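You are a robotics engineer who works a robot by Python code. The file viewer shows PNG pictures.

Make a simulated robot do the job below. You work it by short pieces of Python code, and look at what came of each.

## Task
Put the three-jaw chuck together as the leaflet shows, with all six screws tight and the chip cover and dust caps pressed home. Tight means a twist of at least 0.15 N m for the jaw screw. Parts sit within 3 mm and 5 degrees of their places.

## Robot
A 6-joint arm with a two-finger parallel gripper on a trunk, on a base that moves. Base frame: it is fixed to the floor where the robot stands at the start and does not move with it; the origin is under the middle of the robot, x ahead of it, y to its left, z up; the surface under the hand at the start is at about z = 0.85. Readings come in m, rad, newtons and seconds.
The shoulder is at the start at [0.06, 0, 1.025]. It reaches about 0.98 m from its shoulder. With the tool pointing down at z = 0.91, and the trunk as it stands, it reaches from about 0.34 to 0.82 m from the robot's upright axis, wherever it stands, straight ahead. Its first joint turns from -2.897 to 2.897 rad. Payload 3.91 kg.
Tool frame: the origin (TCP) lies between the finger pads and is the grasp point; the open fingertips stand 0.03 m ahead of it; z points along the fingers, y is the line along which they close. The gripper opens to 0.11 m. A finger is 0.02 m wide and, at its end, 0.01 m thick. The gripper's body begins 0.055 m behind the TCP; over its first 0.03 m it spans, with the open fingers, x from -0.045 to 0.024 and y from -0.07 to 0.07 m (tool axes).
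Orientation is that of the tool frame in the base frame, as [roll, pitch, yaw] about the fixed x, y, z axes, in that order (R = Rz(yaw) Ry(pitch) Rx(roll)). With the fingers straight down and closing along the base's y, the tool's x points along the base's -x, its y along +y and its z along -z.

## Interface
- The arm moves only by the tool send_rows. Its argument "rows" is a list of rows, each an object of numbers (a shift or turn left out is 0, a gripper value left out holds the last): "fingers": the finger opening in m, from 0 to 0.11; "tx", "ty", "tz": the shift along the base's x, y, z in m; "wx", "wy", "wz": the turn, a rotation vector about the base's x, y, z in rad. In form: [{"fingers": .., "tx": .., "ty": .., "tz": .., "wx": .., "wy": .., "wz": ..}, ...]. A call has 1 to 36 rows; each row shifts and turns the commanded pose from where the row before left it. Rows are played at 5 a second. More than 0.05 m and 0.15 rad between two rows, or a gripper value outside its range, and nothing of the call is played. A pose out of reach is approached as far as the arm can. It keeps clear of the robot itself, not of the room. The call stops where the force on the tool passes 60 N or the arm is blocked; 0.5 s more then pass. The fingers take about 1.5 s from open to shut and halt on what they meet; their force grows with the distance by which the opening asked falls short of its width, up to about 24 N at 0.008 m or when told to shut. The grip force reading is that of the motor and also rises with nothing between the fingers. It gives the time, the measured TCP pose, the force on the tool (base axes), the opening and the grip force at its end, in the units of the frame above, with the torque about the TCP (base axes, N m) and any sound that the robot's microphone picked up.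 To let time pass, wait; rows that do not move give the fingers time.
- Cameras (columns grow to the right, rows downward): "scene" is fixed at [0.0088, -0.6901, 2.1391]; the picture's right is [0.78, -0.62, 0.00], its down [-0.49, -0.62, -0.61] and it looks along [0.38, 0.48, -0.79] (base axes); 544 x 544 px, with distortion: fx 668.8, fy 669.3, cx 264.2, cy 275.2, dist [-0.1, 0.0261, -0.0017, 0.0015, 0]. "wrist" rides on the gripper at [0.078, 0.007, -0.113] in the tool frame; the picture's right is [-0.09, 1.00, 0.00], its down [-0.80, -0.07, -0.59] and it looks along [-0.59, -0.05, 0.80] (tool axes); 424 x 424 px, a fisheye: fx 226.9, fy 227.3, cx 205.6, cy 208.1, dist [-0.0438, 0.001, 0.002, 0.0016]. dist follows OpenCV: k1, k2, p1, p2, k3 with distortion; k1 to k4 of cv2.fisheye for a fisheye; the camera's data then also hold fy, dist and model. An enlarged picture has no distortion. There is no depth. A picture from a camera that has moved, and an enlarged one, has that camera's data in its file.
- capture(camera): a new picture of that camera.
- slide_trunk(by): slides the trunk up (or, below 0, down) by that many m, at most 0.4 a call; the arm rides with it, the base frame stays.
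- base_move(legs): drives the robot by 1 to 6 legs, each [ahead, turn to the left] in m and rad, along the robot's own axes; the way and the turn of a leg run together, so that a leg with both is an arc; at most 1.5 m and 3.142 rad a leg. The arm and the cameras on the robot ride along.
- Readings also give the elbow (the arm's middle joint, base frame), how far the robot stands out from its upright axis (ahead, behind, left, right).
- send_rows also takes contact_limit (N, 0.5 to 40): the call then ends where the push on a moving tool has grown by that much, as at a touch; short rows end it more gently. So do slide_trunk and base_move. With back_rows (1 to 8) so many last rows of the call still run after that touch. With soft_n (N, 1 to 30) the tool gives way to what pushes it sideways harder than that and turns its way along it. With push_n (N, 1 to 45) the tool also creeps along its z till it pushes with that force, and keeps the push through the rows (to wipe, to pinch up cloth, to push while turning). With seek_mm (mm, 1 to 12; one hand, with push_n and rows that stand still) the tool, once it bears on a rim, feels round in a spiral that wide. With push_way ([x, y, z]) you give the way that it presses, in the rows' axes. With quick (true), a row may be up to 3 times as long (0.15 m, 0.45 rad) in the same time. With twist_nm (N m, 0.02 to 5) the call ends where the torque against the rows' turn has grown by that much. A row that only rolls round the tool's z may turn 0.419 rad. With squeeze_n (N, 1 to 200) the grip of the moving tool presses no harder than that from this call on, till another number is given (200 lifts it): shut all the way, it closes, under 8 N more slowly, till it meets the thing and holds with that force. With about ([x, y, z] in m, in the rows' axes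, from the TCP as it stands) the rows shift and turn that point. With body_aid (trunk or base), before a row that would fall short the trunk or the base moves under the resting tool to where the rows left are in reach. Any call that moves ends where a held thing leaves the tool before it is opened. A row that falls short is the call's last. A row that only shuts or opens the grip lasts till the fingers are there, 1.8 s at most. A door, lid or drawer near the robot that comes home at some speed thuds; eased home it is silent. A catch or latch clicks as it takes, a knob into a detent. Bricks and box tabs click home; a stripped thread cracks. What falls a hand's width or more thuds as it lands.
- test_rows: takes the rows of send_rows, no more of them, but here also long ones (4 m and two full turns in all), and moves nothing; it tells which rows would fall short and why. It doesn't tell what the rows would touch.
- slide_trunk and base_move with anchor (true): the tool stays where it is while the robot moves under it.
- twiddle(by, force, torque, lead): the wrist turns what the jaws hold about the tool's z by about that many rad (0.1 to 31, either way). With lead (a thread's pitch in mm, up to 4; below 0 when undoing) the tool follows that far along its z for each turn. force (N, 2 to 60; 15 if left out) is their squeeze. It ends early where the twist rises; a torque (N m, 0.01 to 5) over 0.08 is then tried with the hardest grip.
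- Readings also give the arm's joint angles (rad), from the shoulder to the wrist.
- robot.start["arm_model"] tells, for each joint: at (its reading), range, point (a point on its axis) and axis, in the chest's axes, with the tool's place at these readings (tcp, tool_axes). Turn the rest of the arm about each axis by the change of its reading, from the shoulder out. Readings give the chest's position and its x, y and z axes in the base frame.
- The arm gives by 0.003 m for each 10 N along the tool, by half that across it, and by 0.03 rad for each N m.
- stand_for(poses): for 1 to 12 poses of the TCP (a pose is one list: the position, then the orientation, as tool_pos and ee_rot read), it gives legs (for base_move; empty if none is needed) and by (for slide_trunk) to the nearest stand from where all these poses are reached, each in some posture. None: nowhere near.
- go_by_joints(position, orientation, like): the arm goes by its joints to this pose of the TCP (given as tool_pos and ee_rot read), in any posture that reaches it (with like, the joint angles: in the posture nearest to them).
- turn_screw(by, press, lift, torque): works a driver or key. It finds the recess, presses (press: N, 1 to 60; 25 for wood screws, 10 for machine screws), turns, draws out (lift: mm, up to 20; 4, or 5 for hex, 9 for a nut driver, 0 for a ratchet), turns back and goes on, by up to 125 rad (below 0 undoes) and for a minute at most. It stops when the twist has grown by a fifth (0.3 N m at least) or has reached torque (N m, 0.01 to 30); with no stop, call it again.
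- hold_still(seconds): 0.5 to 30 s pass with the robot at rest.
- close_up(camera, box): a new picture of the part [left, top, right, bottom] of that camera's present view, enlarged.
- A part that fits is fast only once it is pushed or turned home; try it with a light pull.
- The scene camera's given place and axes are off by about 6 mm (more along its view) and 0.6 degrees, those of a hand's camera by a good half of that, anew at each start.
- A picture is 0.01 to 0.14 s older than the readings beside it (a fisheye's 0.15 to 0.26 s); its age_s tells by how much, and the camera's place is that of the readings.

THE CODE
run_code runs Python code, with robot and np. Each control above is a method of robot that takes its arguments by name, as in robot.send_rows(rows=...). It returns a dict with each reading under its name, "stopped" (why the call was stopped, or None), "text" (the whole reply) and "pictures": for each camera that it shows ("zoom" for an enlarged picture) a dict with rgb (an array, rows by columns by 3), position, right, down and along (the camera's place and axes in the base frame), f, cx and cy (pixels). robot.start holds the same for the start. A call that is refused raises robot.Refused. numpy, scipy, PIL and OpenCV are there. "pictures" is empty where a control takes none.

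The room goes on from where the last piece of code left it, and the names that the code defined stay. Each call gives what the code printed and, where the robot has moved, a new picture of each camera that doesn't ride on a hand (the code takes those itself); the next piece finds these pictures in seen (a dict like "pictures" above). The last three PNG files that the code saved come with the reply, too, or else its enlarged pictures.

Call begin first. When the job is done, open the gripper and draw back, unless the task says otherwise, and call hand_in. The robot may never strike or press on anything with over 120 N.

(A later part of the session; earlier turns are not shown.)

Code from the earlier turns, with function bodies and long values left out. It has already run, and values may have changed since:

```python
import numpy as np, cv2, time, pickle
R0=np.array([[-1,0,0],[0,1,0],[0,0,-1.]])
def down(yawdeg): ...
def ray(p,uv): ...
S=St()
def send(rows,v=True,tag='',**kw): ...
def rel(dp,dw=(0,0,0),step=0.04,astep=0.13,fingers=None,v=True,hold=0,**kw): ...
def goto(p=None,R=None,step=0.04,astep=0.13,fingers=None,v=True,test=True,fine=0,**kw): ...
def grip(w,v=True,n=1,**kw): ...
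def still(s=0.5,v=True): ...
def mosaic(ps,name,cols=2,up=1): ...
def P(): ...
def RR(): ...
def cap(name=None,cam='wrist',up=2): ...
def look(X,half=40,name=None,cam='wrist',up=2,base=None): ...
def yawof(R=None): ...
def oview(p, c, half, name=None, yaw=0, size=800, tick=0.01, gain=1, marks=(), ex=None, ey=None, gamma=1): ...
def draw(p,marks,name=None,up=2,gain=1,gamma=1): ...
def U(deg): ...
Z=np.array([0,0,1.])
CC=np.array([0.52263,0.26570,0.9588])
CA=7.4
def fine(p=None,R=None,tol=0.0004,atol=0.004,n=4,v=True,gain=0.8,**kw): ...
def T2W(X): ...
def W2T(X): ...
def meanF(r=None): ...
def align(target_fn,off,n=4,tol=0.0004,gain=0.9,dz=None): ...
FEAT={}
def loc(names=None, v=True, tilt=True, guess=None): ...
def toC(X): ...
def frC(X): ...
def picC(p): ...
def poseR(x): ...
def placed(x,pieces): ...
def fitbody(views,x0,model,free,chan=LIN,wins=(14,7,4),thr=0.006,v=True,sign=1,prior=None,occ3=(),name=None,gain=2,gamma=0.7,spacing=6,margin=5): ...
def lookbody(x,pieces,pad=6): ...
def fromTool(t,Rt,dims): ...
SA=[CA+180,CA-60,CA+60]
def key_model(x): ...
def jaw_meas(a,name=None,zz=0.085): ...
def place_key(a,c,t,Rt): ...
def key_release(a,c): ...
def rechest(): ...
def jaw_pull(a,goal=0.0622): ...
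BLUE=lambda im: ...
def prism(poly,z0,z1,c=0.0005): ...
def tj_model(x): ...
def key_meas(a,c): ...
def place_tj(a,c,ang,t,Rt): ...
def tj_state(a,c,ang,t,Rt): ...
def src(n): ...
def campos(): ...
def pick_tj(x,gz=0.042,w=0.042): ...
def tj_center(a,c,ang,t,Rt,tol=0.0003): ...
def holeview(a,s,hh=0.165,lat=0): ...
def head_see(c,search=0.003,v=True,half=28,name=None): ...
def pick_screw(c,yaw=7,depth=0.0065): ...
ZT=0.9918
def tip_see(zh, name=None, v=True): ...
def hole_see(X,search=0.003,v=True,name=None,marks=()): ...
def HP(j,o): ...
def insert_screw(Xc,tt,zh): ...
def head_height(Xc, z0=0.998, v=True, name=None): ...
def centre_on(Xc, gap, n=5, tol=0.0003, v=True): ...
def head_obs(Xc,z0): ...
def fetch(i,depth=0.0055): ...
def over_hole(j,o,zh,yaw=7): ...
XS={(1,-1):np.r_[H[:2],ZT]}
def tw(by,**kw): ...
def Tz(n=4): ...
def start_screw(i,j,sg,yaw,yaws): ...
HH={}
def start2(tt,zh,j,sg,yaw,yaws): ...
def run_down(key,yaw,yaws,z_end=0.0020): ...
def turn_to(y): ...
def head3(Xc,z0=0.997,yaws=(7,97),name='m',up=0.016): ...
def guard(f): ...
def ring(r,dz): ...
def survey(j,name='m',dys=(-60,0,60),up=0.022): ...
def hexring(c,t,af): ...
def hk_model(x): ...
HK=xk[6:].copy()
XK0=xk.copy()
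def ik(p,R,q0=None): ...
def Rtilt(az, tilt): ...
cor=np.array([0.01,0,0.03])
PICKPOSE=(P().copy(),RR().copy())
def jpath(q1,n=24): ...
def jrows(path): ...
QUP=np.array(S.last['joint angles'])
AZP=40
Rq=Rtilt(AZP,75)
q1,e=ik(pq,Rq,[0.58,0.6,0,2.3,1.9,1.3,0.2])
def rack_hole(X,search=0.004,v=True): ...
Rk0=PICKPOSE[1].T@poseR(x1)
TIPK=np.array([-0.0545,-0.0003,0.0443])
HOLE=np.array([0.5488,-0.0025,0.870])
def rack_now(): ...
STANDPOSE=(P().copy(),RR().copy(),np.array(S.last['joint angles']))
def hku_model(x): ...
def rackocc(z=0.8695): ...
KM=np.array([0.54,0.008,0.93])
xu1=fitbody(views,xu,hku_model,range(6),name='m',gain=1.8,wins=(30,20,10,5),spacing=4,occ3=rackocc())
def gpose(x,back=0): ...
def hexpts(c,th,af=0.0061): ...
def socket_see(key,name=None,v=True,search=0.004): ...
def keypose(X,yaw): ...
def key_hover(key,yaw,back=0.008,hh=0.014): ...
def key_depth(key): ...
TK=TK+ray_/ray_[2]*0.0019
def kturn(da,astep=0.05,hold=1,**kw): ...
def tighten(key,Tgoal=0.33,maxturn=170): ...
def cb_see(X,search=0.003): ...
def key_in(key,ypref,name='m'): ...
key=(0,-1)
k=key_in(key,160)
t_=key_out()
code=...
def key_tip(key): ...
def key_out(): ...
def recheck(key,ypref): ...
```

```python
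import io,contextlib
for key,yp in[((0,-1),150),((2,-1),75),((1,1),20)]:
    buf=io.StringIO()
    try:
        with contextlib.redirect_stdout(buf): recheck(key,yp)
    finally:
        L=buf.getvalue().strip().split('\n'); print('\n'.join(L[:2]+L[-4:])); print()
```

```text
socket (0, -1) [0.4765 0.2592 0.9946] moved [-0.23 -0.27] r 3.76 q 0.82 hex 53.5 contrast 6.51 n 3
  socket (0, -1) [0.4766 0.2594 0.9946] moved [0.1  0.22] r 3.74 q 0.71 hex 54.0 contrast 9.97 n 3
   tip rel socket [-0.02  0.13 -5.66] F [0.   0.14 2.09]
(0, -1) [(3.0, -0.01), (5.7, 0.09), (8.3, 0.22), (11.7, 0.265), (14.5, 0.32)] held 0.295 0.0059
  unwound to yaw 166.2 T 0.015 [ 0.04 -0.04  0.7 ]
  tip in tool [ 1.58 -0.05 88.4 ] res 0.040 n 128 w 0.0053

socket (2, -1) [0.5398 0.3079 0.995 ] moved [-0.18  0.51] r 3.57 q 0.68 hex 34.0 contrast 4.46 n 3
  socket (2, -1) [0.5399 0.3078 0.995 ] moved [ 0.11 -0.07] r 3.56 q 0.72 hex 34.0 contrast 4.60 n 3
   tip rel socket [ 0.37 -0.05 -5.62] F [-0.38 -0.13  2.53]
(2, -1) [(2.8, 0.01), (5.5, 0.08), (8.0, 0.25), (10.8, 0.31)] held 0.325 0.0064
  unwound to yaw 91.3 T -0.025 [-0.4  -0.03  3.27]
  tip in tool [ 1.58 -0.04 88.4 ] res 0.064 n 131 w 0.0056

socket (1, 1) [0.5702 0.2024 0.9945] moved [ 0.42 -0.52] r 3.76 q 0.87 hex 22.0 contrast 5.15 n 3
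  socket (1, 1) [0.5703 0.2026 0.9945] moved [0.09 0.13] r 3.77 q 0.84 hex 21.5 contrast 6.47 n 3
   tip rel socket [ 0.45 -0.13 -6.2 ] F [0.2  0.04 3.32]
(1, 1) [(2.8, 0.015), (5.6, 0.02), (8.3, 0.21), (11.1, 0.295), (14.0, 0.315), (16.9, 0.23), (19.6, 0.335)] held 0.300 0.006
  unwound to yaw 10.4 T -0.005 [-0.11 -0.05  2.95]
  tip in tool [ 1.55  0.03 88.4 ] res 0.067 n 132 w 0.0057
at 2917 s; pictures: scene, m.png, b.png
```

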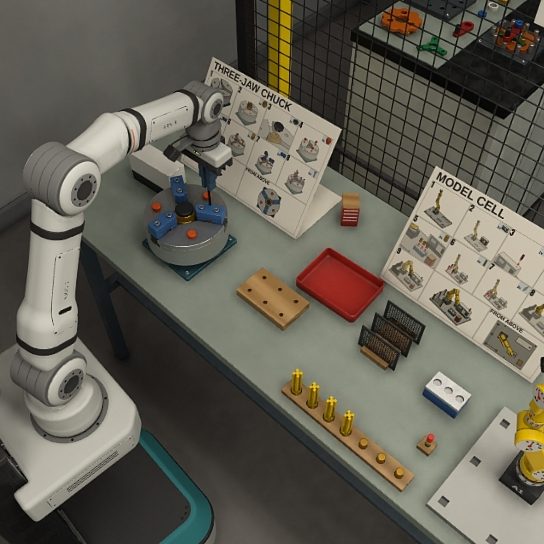

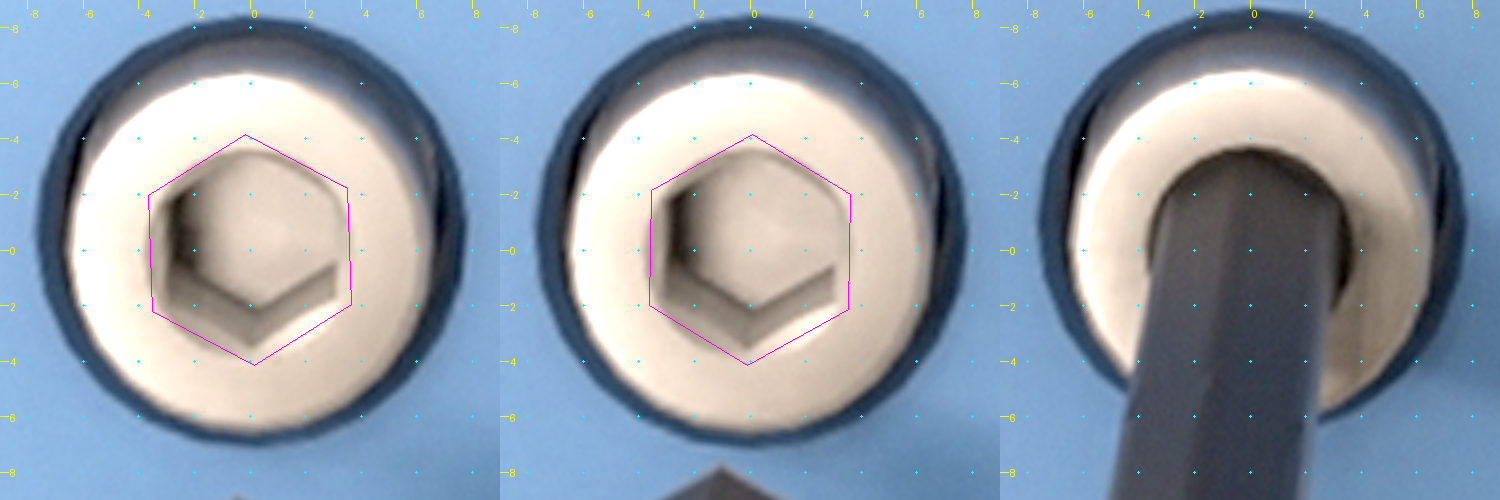

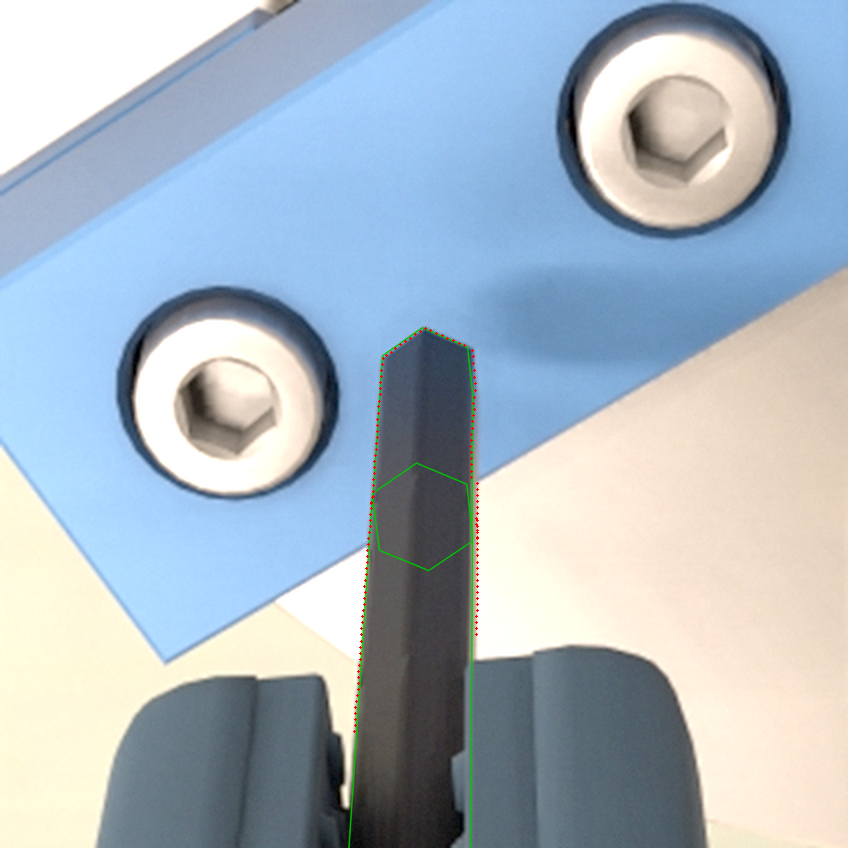

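```python
goto(np.r_[P()[:2],1.12],None,v=False)
pp,R=keypose(HOLE+Z*0.02+U(130)*0.008,130)
goto(np.r_[pp[:2],1.10],down(70),v=False); turn_to(130)
goto(pp,R,step=0.02,v=False); still(1.0,v=False)
hc,p,b=rack_hole(np.r_[HOLE[:2],0.869]); assert b[0]>0.7
r=rel(hc+Z*0.004-T2W(TK),step=0.004,contact_limit=3,hold=2,v=False); assert not r['stopped']
def tgr():
    c_,p,b=rack_hole(hc,0.003,v=False); return c_
d,gap=align(tgr,TK,tol=0.0005,n=3)
for i in range(16):
    r=rel([0,0,-0.002 if T2W(TK)[2]>0.859 else -0.001],v=False,hold=3); F=meanF(r); print(T2W(TK),F)
    if F[2]>0.8 or np.linalg.norm(F[:2])>2: break
look(HOLE+Z*0.01,40,'b')
```

```text
rack hole [ 0.5485 -0.0027  0.869 ] r 5.42 q 0.92 hough [ 0.5487 -0.003   0.869 ] 0.98
  align d mm [ 0.19 -0.02  0.  ] gap 2.3
[ 0.5481 -0.0036  0.8696] [-0.16 -0.13 -0.16]
[ 0.5475 -0.0024  0.8676] [0.58 0.19 0.09]
[ 0.5475 -0.0026  0.8657] [-0.16 -0.3  -0.24]
[ 0.5468 -0.0035  0.8642] [ 0.1  -0.07 -0.15]
[ 0.5474 -0.0035  0.8621] [-0.33 -0.25 -0.67]
[ 0.548  -0.0026  0.8602] [-0.3  -0.19 -0.39]
[ 0.5485 -0.0027  0.8584] [-0.05  0.25 -0.19]
[ 0.549  -0.0027  0.8565] [ 0.19 -0.31 -0.32]
[ 0.549  -0.0027  0.8565] [ 0.27 -0.13  0.13]
[ 0.5486 -0.0027  0.8555] [ 0.22 -0.18 -0.22]
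[ 0.5487 -0.0027  0.8554] [ 0.04 -0.27 -0.39]
[ 0.5477 -0.0026  0.8533] [-0.17 -0.42 -0.39]
[ 0.5472 -0.0035  0.8523] [0.1  0.14 0.03]
[ 0.5477 -0.0026  0.8525] [-0.63  0.03  2.91]
at 2939 s; pictures: scene, b.png
```

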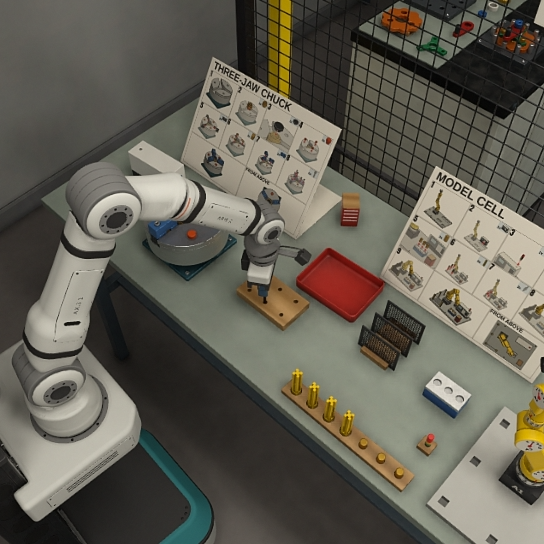

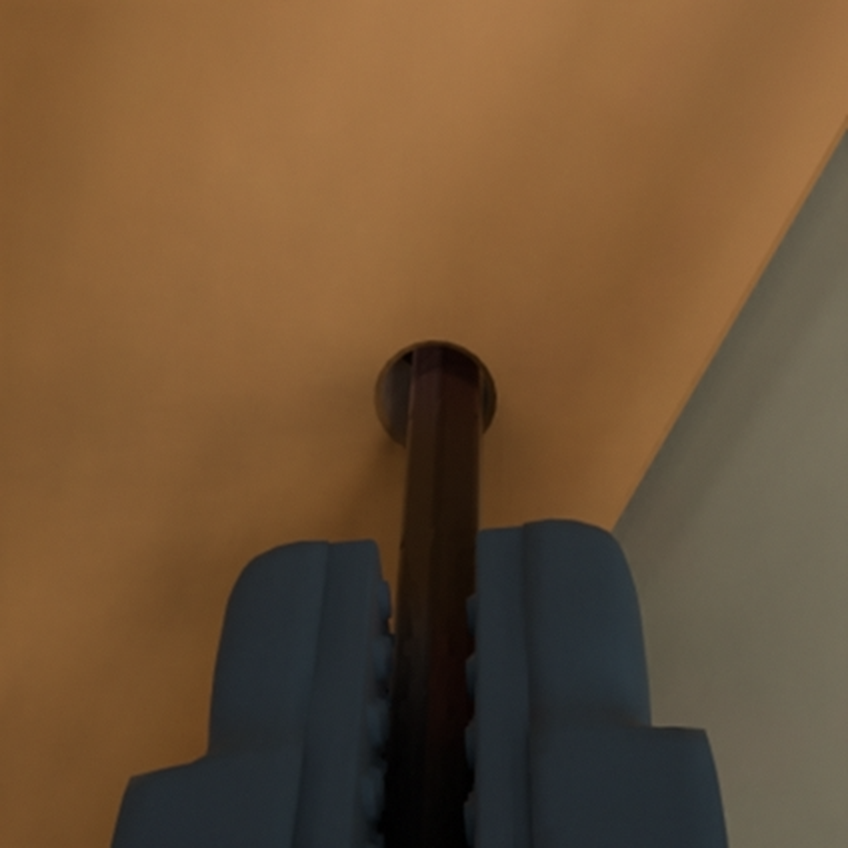

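```python
rel([0,0,0.0012],v=False,hold=2); print(meanF())
send([{'fingers':0.009},{},{},{},{}],v=False)
grip(0.03,v=False); still(1.0,v=False)
r=rel([0,0,0.07],step=0.008,contact_limit=2,v=False); assert not r['stopped']
views=[]
for y in(130,40):
    turn_to(y); goto(np.r_[(KM+U(y)*0.005)[:2],1.02],down(y),v=False); still(1.0,v=False)
    views.append(lookbody(xu1,hku_model(xu1),pad=16))
xu5=fitbody(views,xu1,hku_model,range(6),name='m',gain=1.8,wins=(40,20,10,5),spacing=4,occ3=rackocc())
print(STANDPOSE[0],STANDPOSE[2])
```

```text
[-0.45  0.19  1.  ]
fit [ 0.5496 -0.0023  0.8575] ypr [129.73   4.31   1.05] [89.34 32.19  6.96  5.71  5.64] med res mm 0.058 n 227
[ 0.5266 -0.021   0.921 ] [0.63  0.613 0.    2.337 1.822 1.262 0.192]
at 2952 s; pictures: scene, m.png
```

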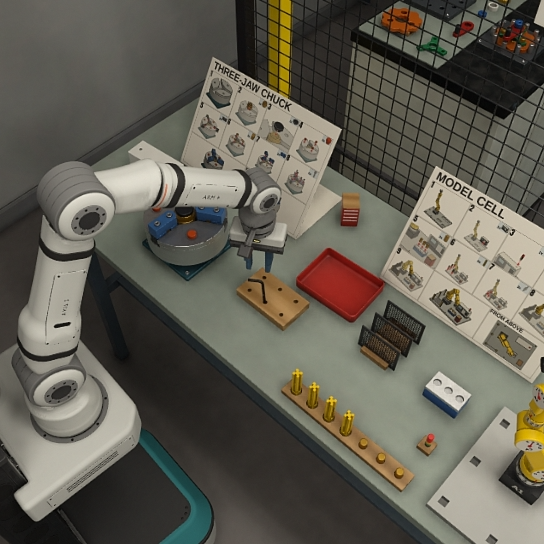

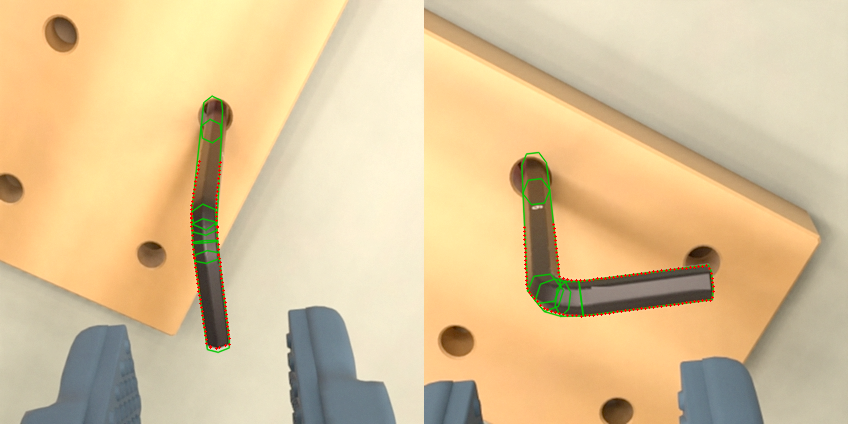

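```python
grip(0.036,v=False)
goto([0.545,0.03,1.055],down(60),v=False); still(v=False)
Kg=xu5[:3]+poseR(xu5)@np.array([0,0,0.066]); print('key at grip height',Kg)
Kg2=Kg-U(130)*((Kg-xu5[:3])@U(130))*0.8
PG=Kg2-Rq@np.array([0.0095,0,0.0265]); print(PG,STANDPOSE[0])
pb_=PG+U(AZP+180)*0.03
qb,e=ik(pb_+Z*0.13,Rq,q1); print(qb,e)
path=jpath(qb,32); rows=jrows(path); tr=robot.test_rows(rows=rows)['text']; print(len(rows),tr,min((p_+R_[:,2]*0.03)[2] for p_,R_ in path))
assert 'every row is in reach' in tr
send(rows); still(v=False)
r=goto(pb_,Rq,step=0.008,contact_limit=3,v=False); assert not r['stopped']
still(1.0,v=False); fine(pb_,Rq,n=2)
v5=lookbody(xu5,hku_model(xu5),pad=12)
xu6=fitbody([v5],xu5,hku_model,[0,1,2],prior={0:0.0005,1:0.0005,2:0.0005},name='a',gain=1.8,wins=(24,12,6,4),spacing=4,occ3=rackocc())
```

```text
key at grip height [0.5473 0.0022 0.9233]
[ 0.5284 -0.0188  0.921 ] [ 0.5266 -0.021   0.921 ]
[0.7011 0.2549 0.     2.3424 1.6299 1.2279 0.5646] 4.08895668483187e-11
32 every row is in reach 0.9958950482201959
 t 2961.2 p [ 0.5055 -0.0368  1.0516] yaw -139.14 z [ 0.742  0.619 -0.259] F [0.0, 0.5, -0.6] T [0.01, 0.0, -0.06] w 0.0362 g 0.0 stop: None
fine 1 p [ 0.5054 -0.0386  0.9215] err mm [-0.01 -0.5   0.47] mrad [-4.8 -4.4 -1.5]
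fit [ 0.5497 -0.0026  0.8569] ypr [129.73   4.31   1.05] [89.34 32.19  6.96  5.71  5.64] med res mm 0.176 n 196
at 2970 s; pictures: scene, a.png
```

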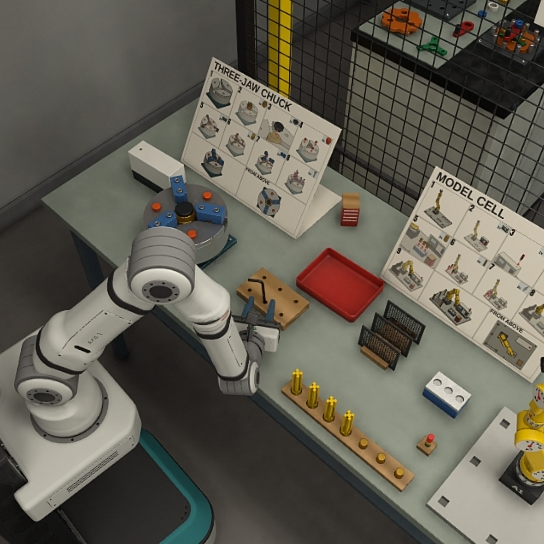

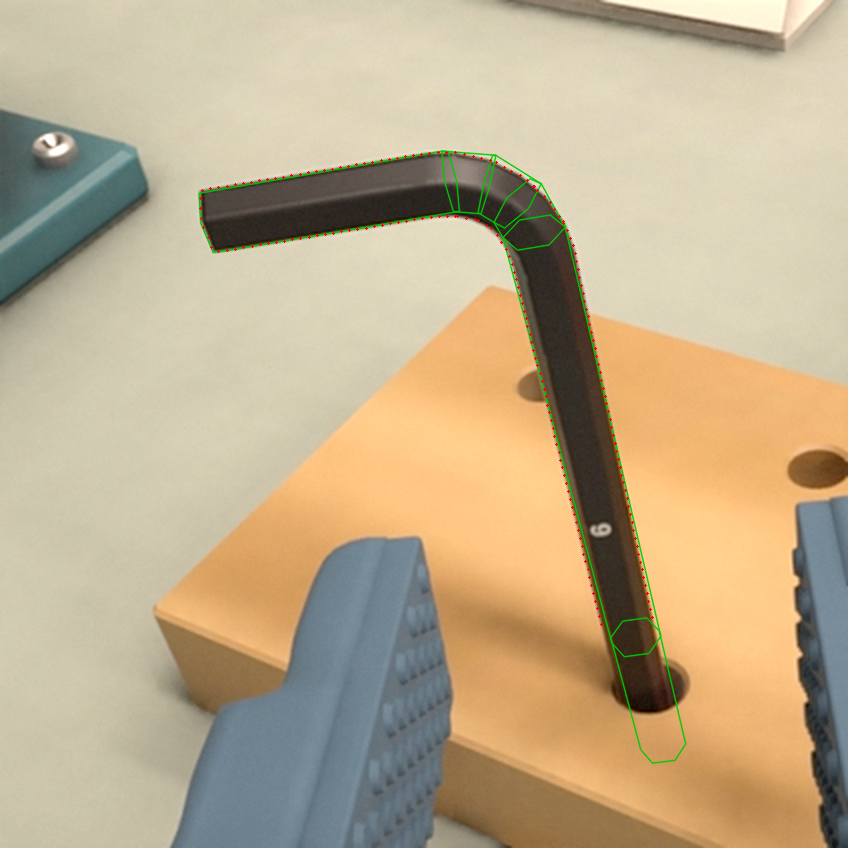

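```python
PG2=PG-U(130)*0.0005+Z*(-0.0005)
r=goto(PG2,Rq,step=0.004,contact_limit=2,v=False); assert not r['stopped']
still(1.0,v=False); fine(PG2,Rq,n=3)
print('key in tool',W2T(xu6[:3]+poseR(xu6)@np.array([0,0,0.066]))*1000)
for w in(0.026,0.018,0.012): send([{'fingers':w},{}],v=False)
grip(0.0,n=2,squeeze_n=12)
r=rel([0,0,0.022],step=0.002,contact_limit=3); assert not r['stopped']
still(v=False)
x=fromTool(TIPK,Rk0,HK); p=lookbody(x,hk_model(x))
im=draw(p,[V[[0,1,2,3,4,5,0]] for V in placed(x,hk_model(x))]+[placed(x,hk_model(x))[-1][[6,7,8,9,10,11,6]],x[:3]+poseR(x)@np.array([0.0463,0,0.0029])],'b',gain=2.5)
```

```text
fine 2 p [ 0.5285 -0.0194  0.921 ] err mm [-0.17 -0.17  0.49] mrad [0.1 4.1 0.1]
key in tool [ 9.0267 -4.2392 26.7686]
 t 2979.0 p [ 0.5284 -0.0194  0.9211] yaw -140.55 z [ 0.739  0.621 -0.262] F [0.6, -0.5, 0.3] T [0.01, -0.02, 0.02] w 0.0066 g 11.7 stop: None
    mean force: [-0.25, 0.08, 0.38]
 t 2981.7 p [ 0.5276 -0.0189  0.9429] yaw -140.75 z [ 0.739  0.62  -0.263] F [0.8, -0.4, -1.0] T [0.0, 0.02, 0.02] w 0.0066 g 11.3 stop: None
at 2982 s; pictures: scene, b.png
```

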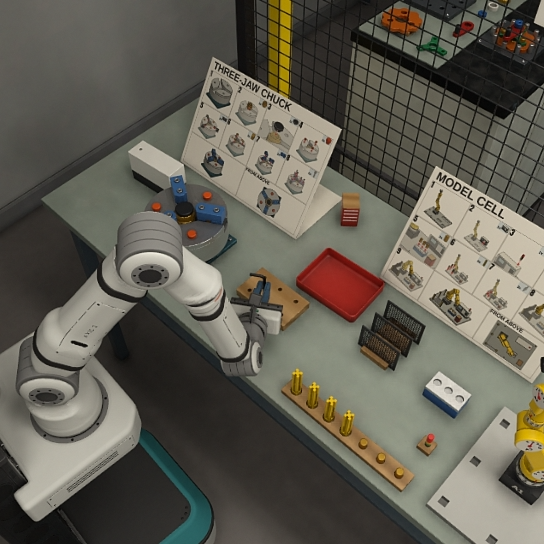

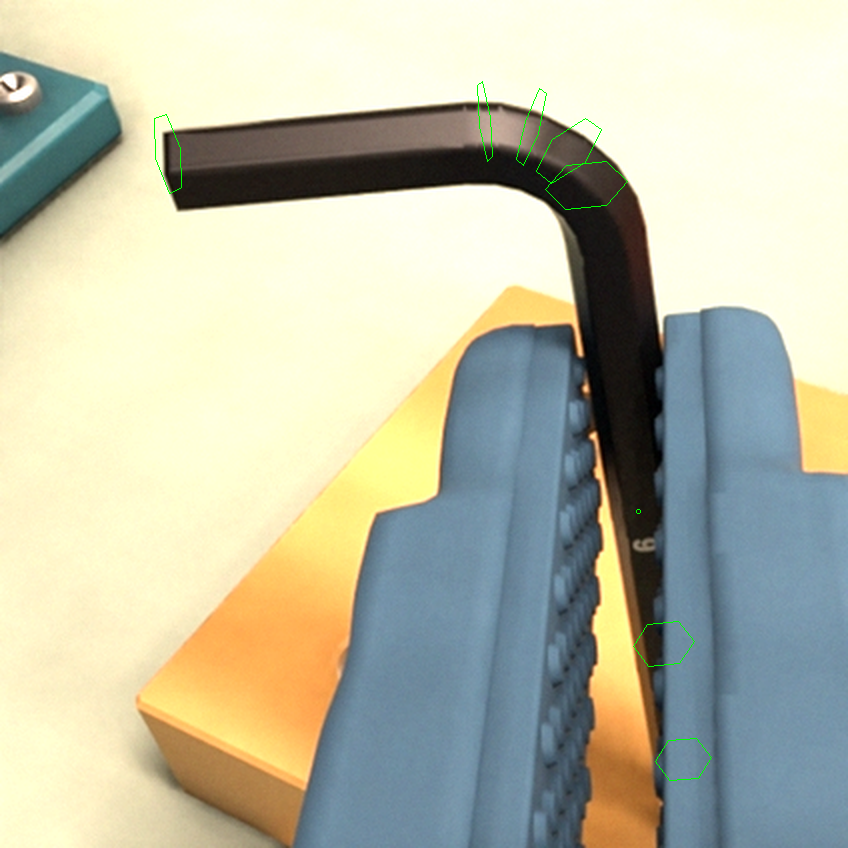

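```python
r=rel([0,0,0.07],step=0.012,v=False); still(v=False)
path=jpath(QUP,34); rows=jrows(path); tr=robot.test_rows(rows=rows)['text']; print(len(rows),tr,min((p_+R_@TIPK)[2] for p_,R_ in path))
assert 'every row is in reach' in tr
send(rows); still(v=False)
pp,R=PICKPOSE
r=goto(pp+Z*0.025,R,step=0.015,v=False); still(v=False)
r=goto(pp+Z*0.006,R,step=0.003,contact_limit=2,v=False); assert not r['stopped']
fine(pp+Z*0.006,R,n=2)
for i in range(10):
    r=rel([0,0,-0.001],v=False,hold=3); F=meanF(r); print(T2W(cor),F)
    if F[2]>0.5: break
x=fromTool(TIPK,Rk0,HK); p=lookbody(x,hk_model(x)); draw(p,[],'a',gain=1.8)
for w in(0.010,0.014,0.02): send([{'fingers':w},{}],v=False,squeeze_n=200)
r=rel([0,0,0.03],step=0.005,v=False)
goto([0.47,0.0,0.96],down(80),v=False); still(1.0,v=False)
p=lookbody(XK0,hk_model(XK0),pad=14); xe=fitbody([p],XK0,hk_model,[0,1,3],name='b',gain=1.8,wins=(30,14,7,4),spacing=4)
print('key moved mm',((xe-XK0)[:2]*1000).round(1),'turned',np.degrees(xe[3]-XK0[3]).round(1))
```

```text
34 every row is in reach 0.9484277044658344
 t 2991.7 p [ 0.4706 -0.0235  1.0194] yaw 111.83 z [-0.095  0.235 -0.967] F [-0.5, -0.8, -0.1] T [0.03, 0.0, -0.02] w 0.0066 g 11.1 stop: None
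fine 1 p [ 0.4711 -0.0231  0.8874] err mm [ 0.03  0.84 -0.1 ] mrad [-0.6 -1.1  1.5]
[ 0.4719 -0.0247  0.8551] [-0.1   0.08 -0.08]
[ 0.4717 -0.025   0.8551] [ 0.03 -0.04  0.03]
[ 0.4718 -0.0259  0.853 ] [-0.06  0.01 -0.28]
[ 0.4715 -0.0258  0.8517] [-0.02  0.3  -0.48]
[ 0.4715 -0.0256  0.85  ] [-0.04  0.12 -0.34]
[ 0.4721 -0.026   0.8495] [ 0.46 -0.05 -0.1 ]
[ 0.4725 -0.0261  0.8497] [-0.12  0.26 -0.08]
[ 0.4718 -0.0253  0.8489] [ 0.44 -0.97  2.52]
fit [0.4478 0.0365 0.8532] ypr [-69.18   0.     0.  ] [89.34 32.19  6.96  5.71  5.64] med res mm 0.013 n 190
key moved mm [ 1.8 -1.7] turned -0.9
at 3012 s; pictures: scene, a.png, b.png
```

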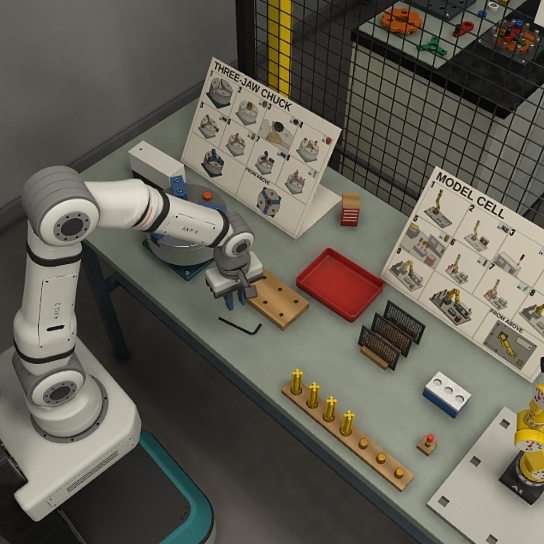

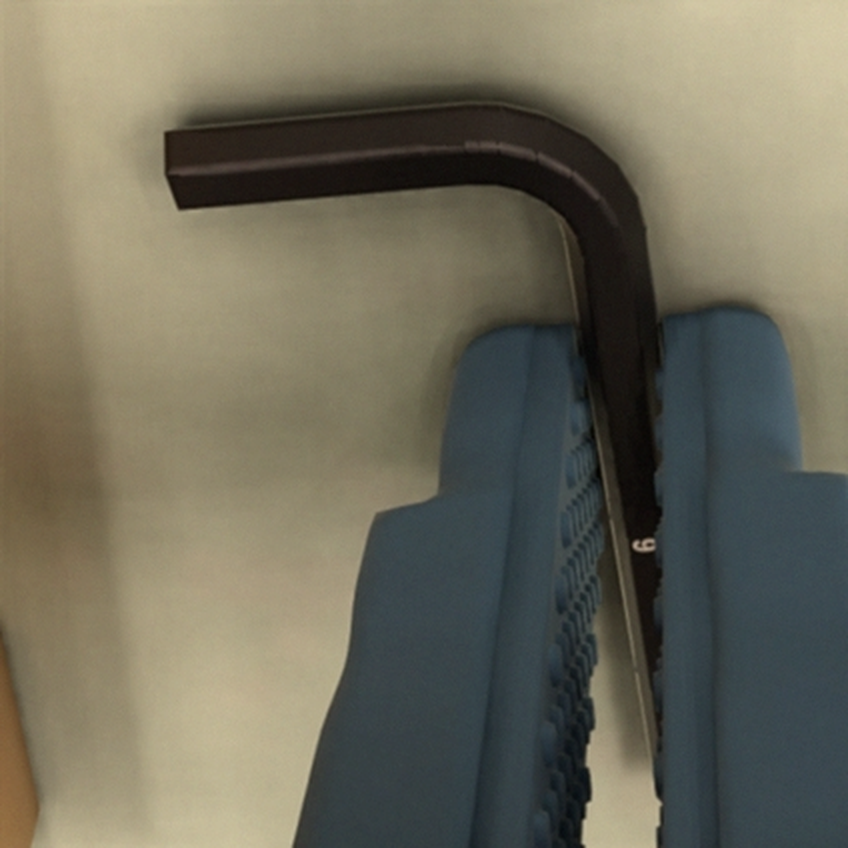

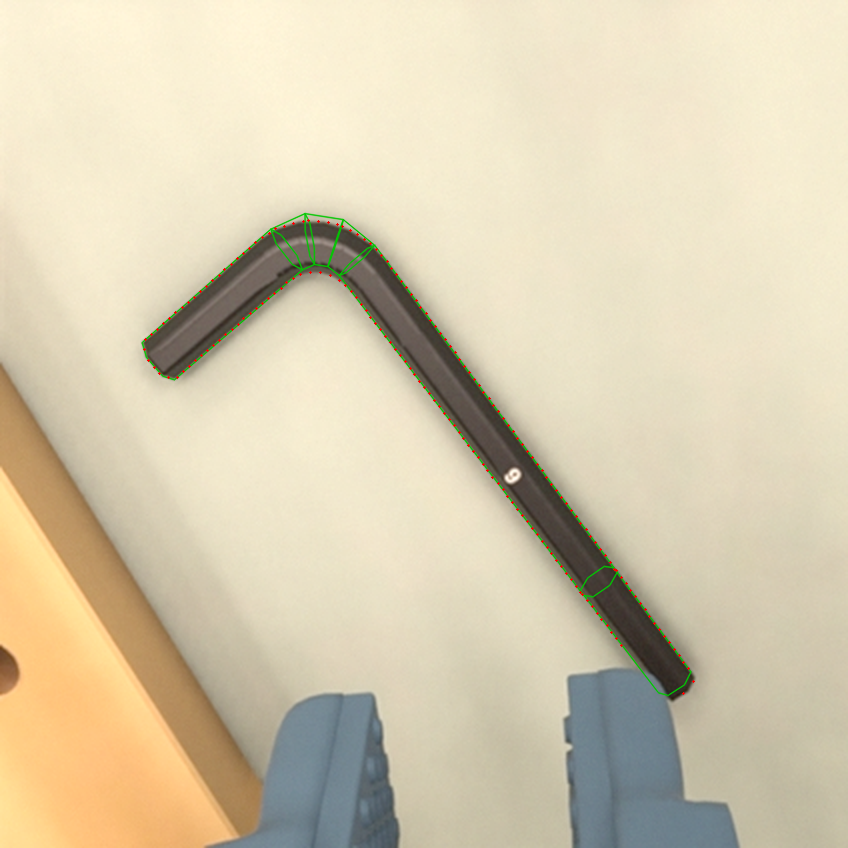

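```python
for j in range(3):
    m=(XS[(j,1)]+XS[(j,-1)])/2-CC; print(j,'s %.2f lat %.2f'%(m@U(SA[j])*1000,m@U(SA[j]+90)*1000))
print({n:(np.linalg.norm((FEAT[n]['c']-CC)[:2])*1000).round(2) for n in FEAT}, np.mean([FEAT[n]['c'] for n in FEAT if n[0]=='c' and len(n)==2],0)-CC)
grip(0.10,v=False)
goto([0.5,0.1,1.08],down(40),v=False)
def topview(yaw,hh=0.26,name='a'):
    R=down(yaw); off=R@RR().T@(campos()-P())
    goto(np.r_[P()[:2],CC[2]+hh-off[2]],None,v=False); turn_to(yaw)
    goto(CC+Z*hh-off,R,v=False); still(1.0,v=False); loc()
    p=picC(look(CC,110)); oview(p,CC+Z*0.033,0.105,name,yaw=CA,gain=1.4,gamma=0.8,size=1050)
    return p
tv=topview(7)
```

```text
0 s 64.23 lat -0.14
1 s 60.65 lat -0.34
2 s 63.47 lat 0.13
{'c0': np.float64(72.38), 'c2': np.float64(72.32), 'c1': np.float64(72.46)} [-0.      0.0001  0.0082]
  loc d [ 0.1   0.17 -0.71] rot [-0.  -0.1  0. ] res 0.03 [('c0', 10.5, 1.0), ('c2', 10.5, 1.0), ('c1', 10.5, 1.0)]
at 3019 s; pictures: scene, a.png
```

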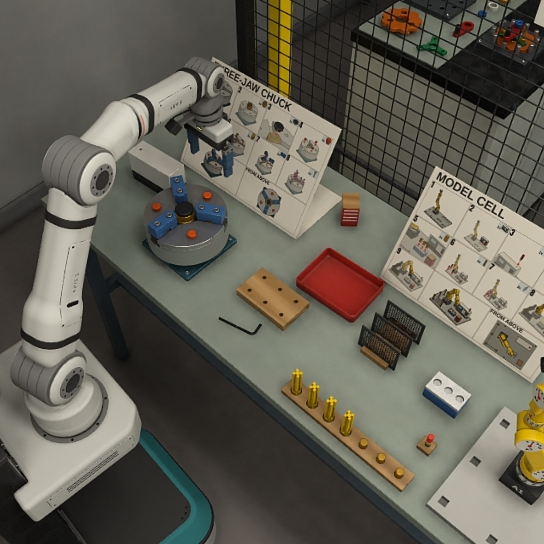

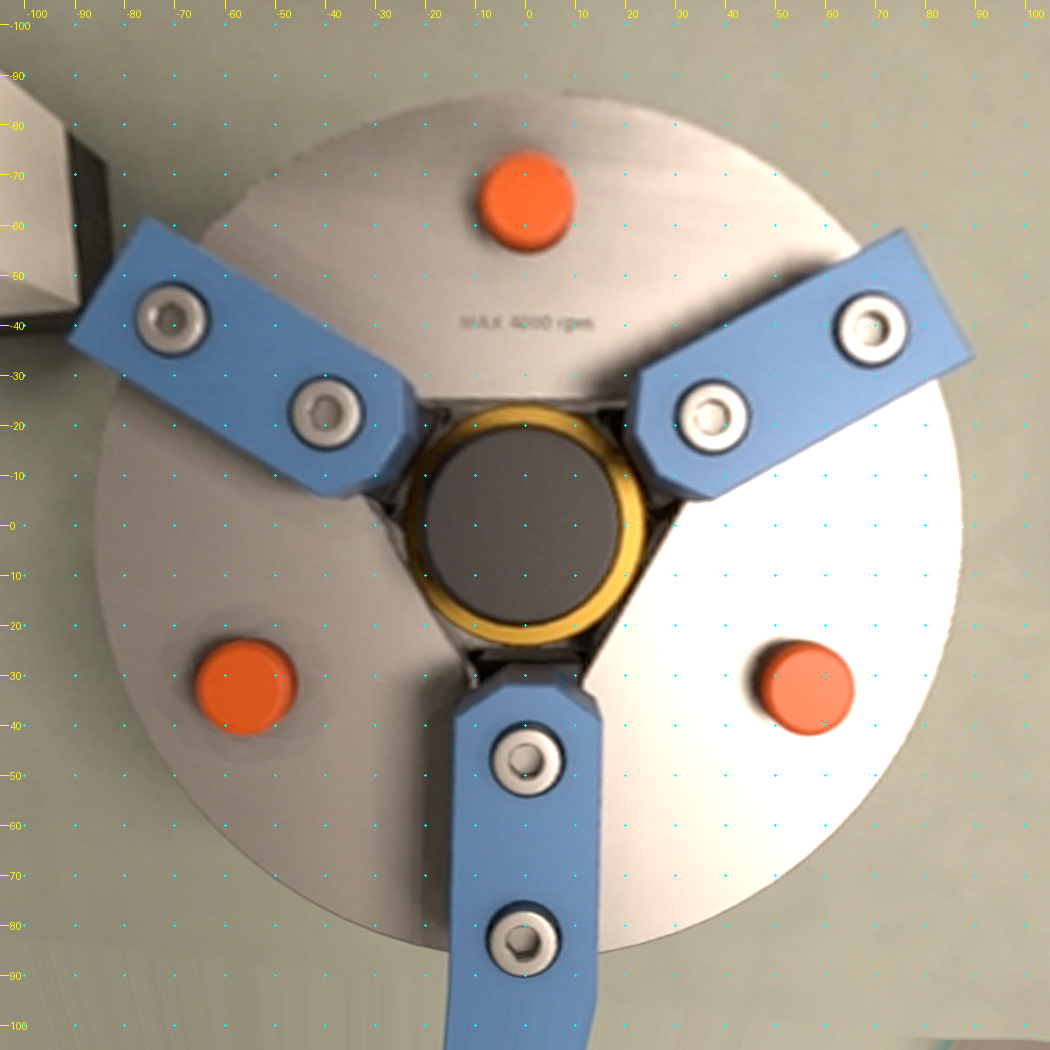

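```python
goto([0.60,0.23,1.10],down(10),v=False); still(1.0,v=False)
pw=cap('w')
A_=np.array([0.747,0.11,0.851]); B_=np.array([0.672,0.524,0.851]); e1=(A_-B_)/np.linalg.norm(A_-B_); nb=np.cross(Z,e1); nb*=np.sign(nb[0]); e2=Z*np.cos(np.radians(30))+nb*np.sin(np.radians(30))
nrm=np.cross(e1,e2)
def onleaf(p,uv):
    d=ray(p,uv); return p['position']+d*((A_-p['position'])@nrm)/(d@nrm)
print(e1,e2)
```

```text
[ 0.1783 -0.984   0.    ] [0.492  0.0891 0.866 ]
at 3021 s; pictures: scene, w.png
```

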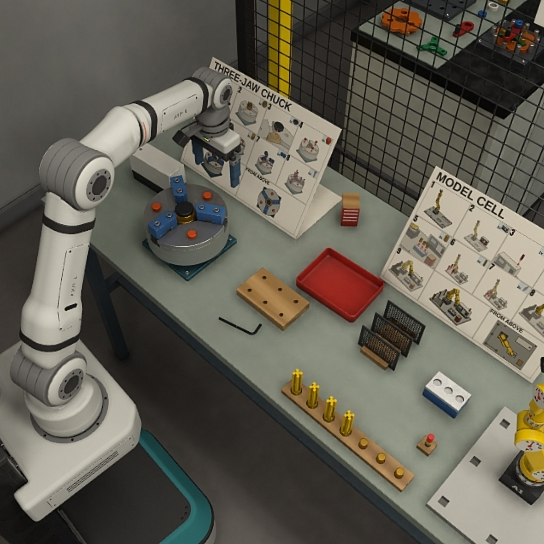

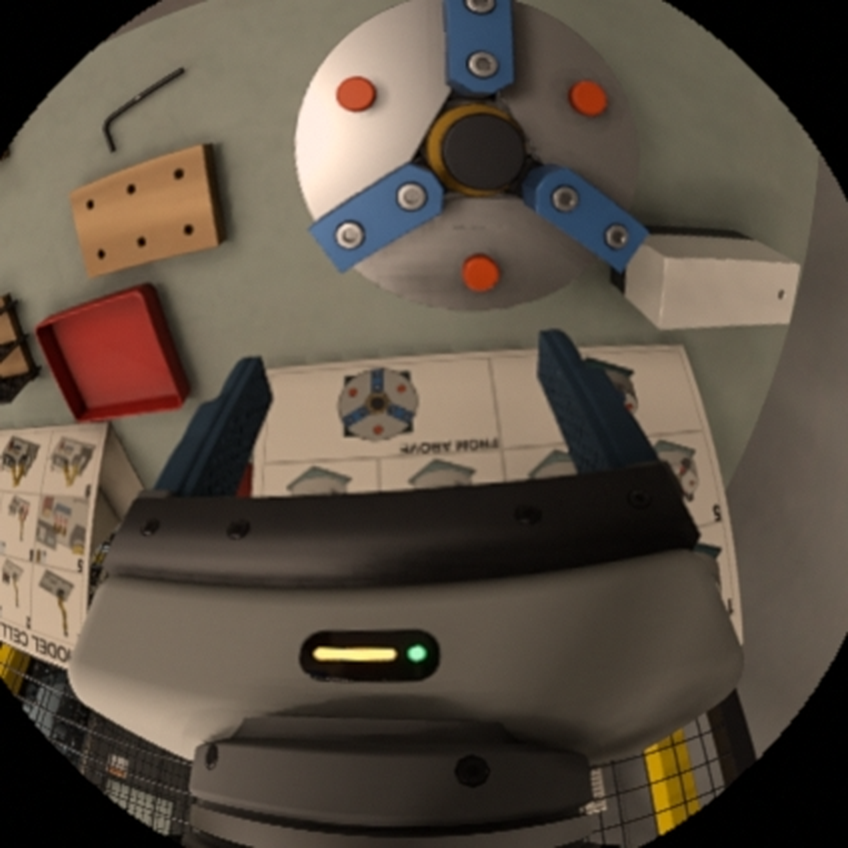

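```python
Lc=onleaf(pw,np.array([378,404])/2)
goto([0.625,0.21,1.06],down(10),v=False); still(1.0,v=False)
pl=look(Lc,30); oview(pl,Lc,0.05,'a',ex=e1,ey=-e2,gain=1.5,size=1100,tick=0.01)
```

```text
at 3023 s; pictures: scene, a.png
```

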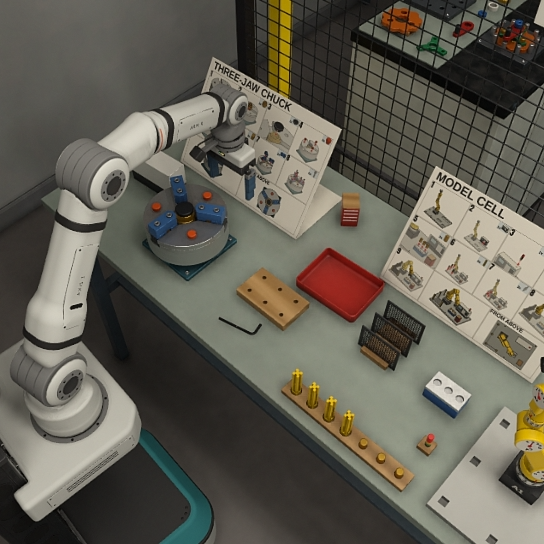

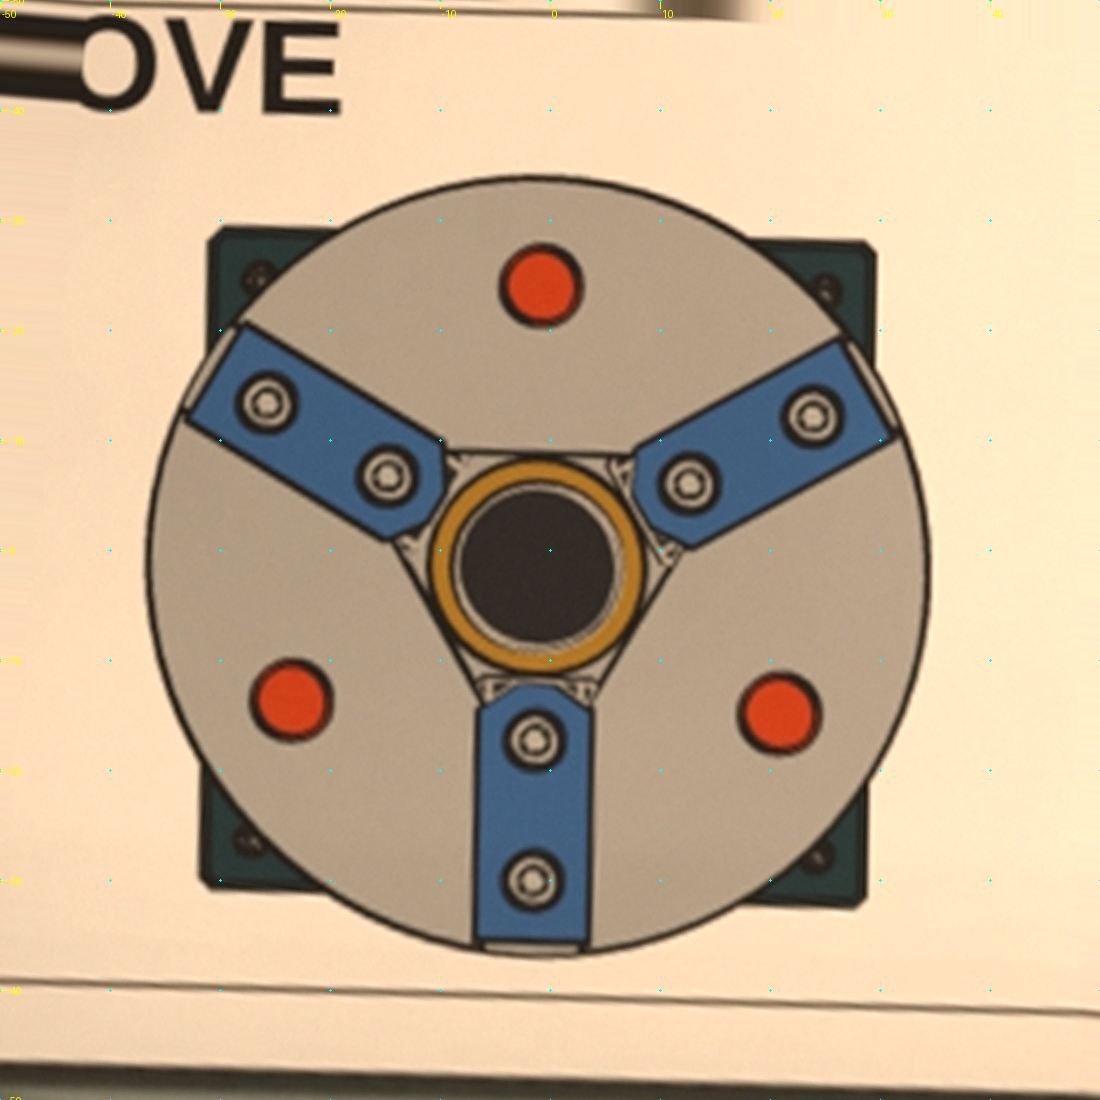

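```python
code='''
def jaw_shift(j,ds):
    a=SA[j]; m=(XS[(j,1)]+XS[(j,-1)])/2
    goto(np.r_[P()[:2],1.07],None,v=False); grip(0.042,v=False); turn_to(a)
    goto(np.r_[m[:2],1.05],down(a),v=False); still(v=False); loc(v=False)
    G=frC(m+Z*(0.03-0.014))
    r=goto(G,down(a),step=0.005,contact_limit=2,v=False); assert not r['stopped']
    still(v=False)
    def meas():
        loc(v=False); cb,r,q,p=cb_see(frC(XS[(j,-1)]),0.004); c=toC(cb)-CC
        return c@U(a),c@U(a+90),q,cb
    for i in range(4):
        s0,l0,q,cb=meas(); d=(cb-T2W([0,0,0.02]))@U(a+90)
        if abs(d)<0.0004: break
        rel(U(a+90)*d*0.7,v=False,hold=2)
    print('  before: inner hole s %.2f lat %.2f q %.2f n %d'%(s0*1000,l0*1000,q,S.nobs))
    grip(0.0,n=2,squeeze_n=10,v=False)
    for i in range(12):
        s,l,q,cb=meas(); rem=s0+ds-s; print('   s %.2f lat %.2f'%(s*1000,l*1000),'F',meanF())
        if abs(rem)<0.00035 or np.linalg.norm(meanF())>7: break
        rel(U(a)*np.clip(rem*0.6,-0.0008,0.0008),v=False,hold=3)
    grip(0.042,v=False); still(v=False)
    s,l,q,cb=meas(); print('  after: s %.2f lat %.2f moved %.2f'%(s*1000,l*1000,(s-s0)*1000))
    for sg in(-1,1): XS[(j,sg)]=XS[(j,sg)]+U(a)*(s-s0)
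    rel([0,0,0.045],step=0.01,v=False)
'''
exec(code); open('lib10.py','a').write(code)
goto([0.58,0.21,1.07],down(10),v=False)
jaw_shift(1,0.0020)
goto([0.5,0.25,1.07],down(60),v=False)
jaw_shift(0,-0.0015)
goto(np.r_[P()[:2],1.10],None,v=False); turn_to(100); grip(0.1,v=False,squeeze_n=200)
tv=topview(7)
```

```text
before: inner hole s 42.96 lat 0.50 q 0.90 n 2
   s 42.46 lat 0.64 F [ 0.48 -0.27 -0.21]
   s 42.78 lat 0.87 F [-1.9   0.35 -0.13]
   s 43.87 lat 0.62 F [-0.81  0.8   0.37]
   s 43.85 lat 0.64 F [-0.97  0.11  0.13]
   s 44.69 lat 0.34 F [-0.55  0.62 -0.09]
  after: s 44.97 lat 0.25 moved 2.01
  before: inner hole s 46.45 lat 0.57 q 0.87 n 2
   s 46.21 lat 0.54 F [-0.17  0.3   0.42]
   s 45.67 lat 0.02 F [-1.06 -1.53  0.83]
   s 45.82 lat -0.27 F [-1.66 -2.48  2.6 ]
   s 45.17 lat -0.24 F [-2.72 -0.14  2.78]
  after: s 44.70 lat -0.21 moved -1.75
  loc d [-0.21  0.03 -0.37] rot [-0.  -0.1  0.7] res 0.03 [('c0', 10.5, 1.0), ('c2', 10.5, 1.0), ('c1', 10.5, 1.0)]
at 3074 s; pictures: scene, a.png
```

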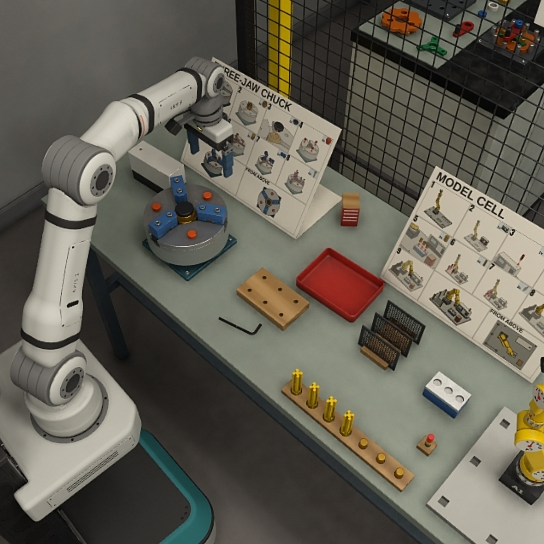

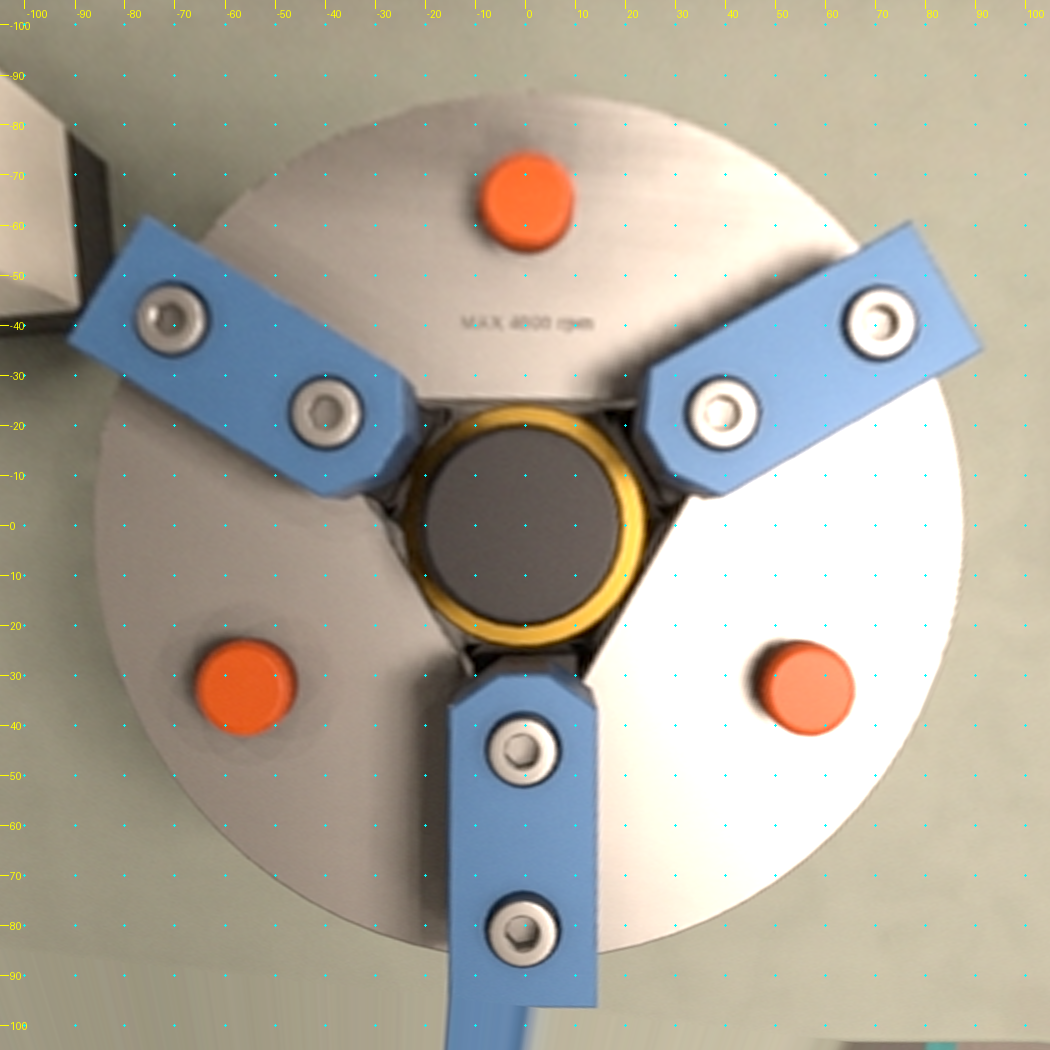

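```python
goto([0.53,0.06,1.09],down(80),v=False)
R=Rtilt(265,-40); r=goto([0.515,0.075,1.0],R,step=0.015,contact_limit=4,v=False); still(1.0,v=False)
print(campos())
cap('w')
p=look(CC+Z*0.015,85); draw(p,[],'a',up=3,gain=1.6,gamma=0.8)
goto([0.53,0.06,1.10],R,v=False); goto([0.47,0.02,1.14],down(30),v=False); still(v=False)
s1=robot.capture(camera='scene')['pictures']['scene']['rgb']; s0=robot.start['pictures']['scene']['rgb']
mosaic([np.asarray(s0),np.asarray(s1)],'m',cols=2,up=1.5)
```

```text
[ 0.4915 -0.0578  1.0355]
at 3086 s; pictures: scene, w.png, a.png, m.png
```

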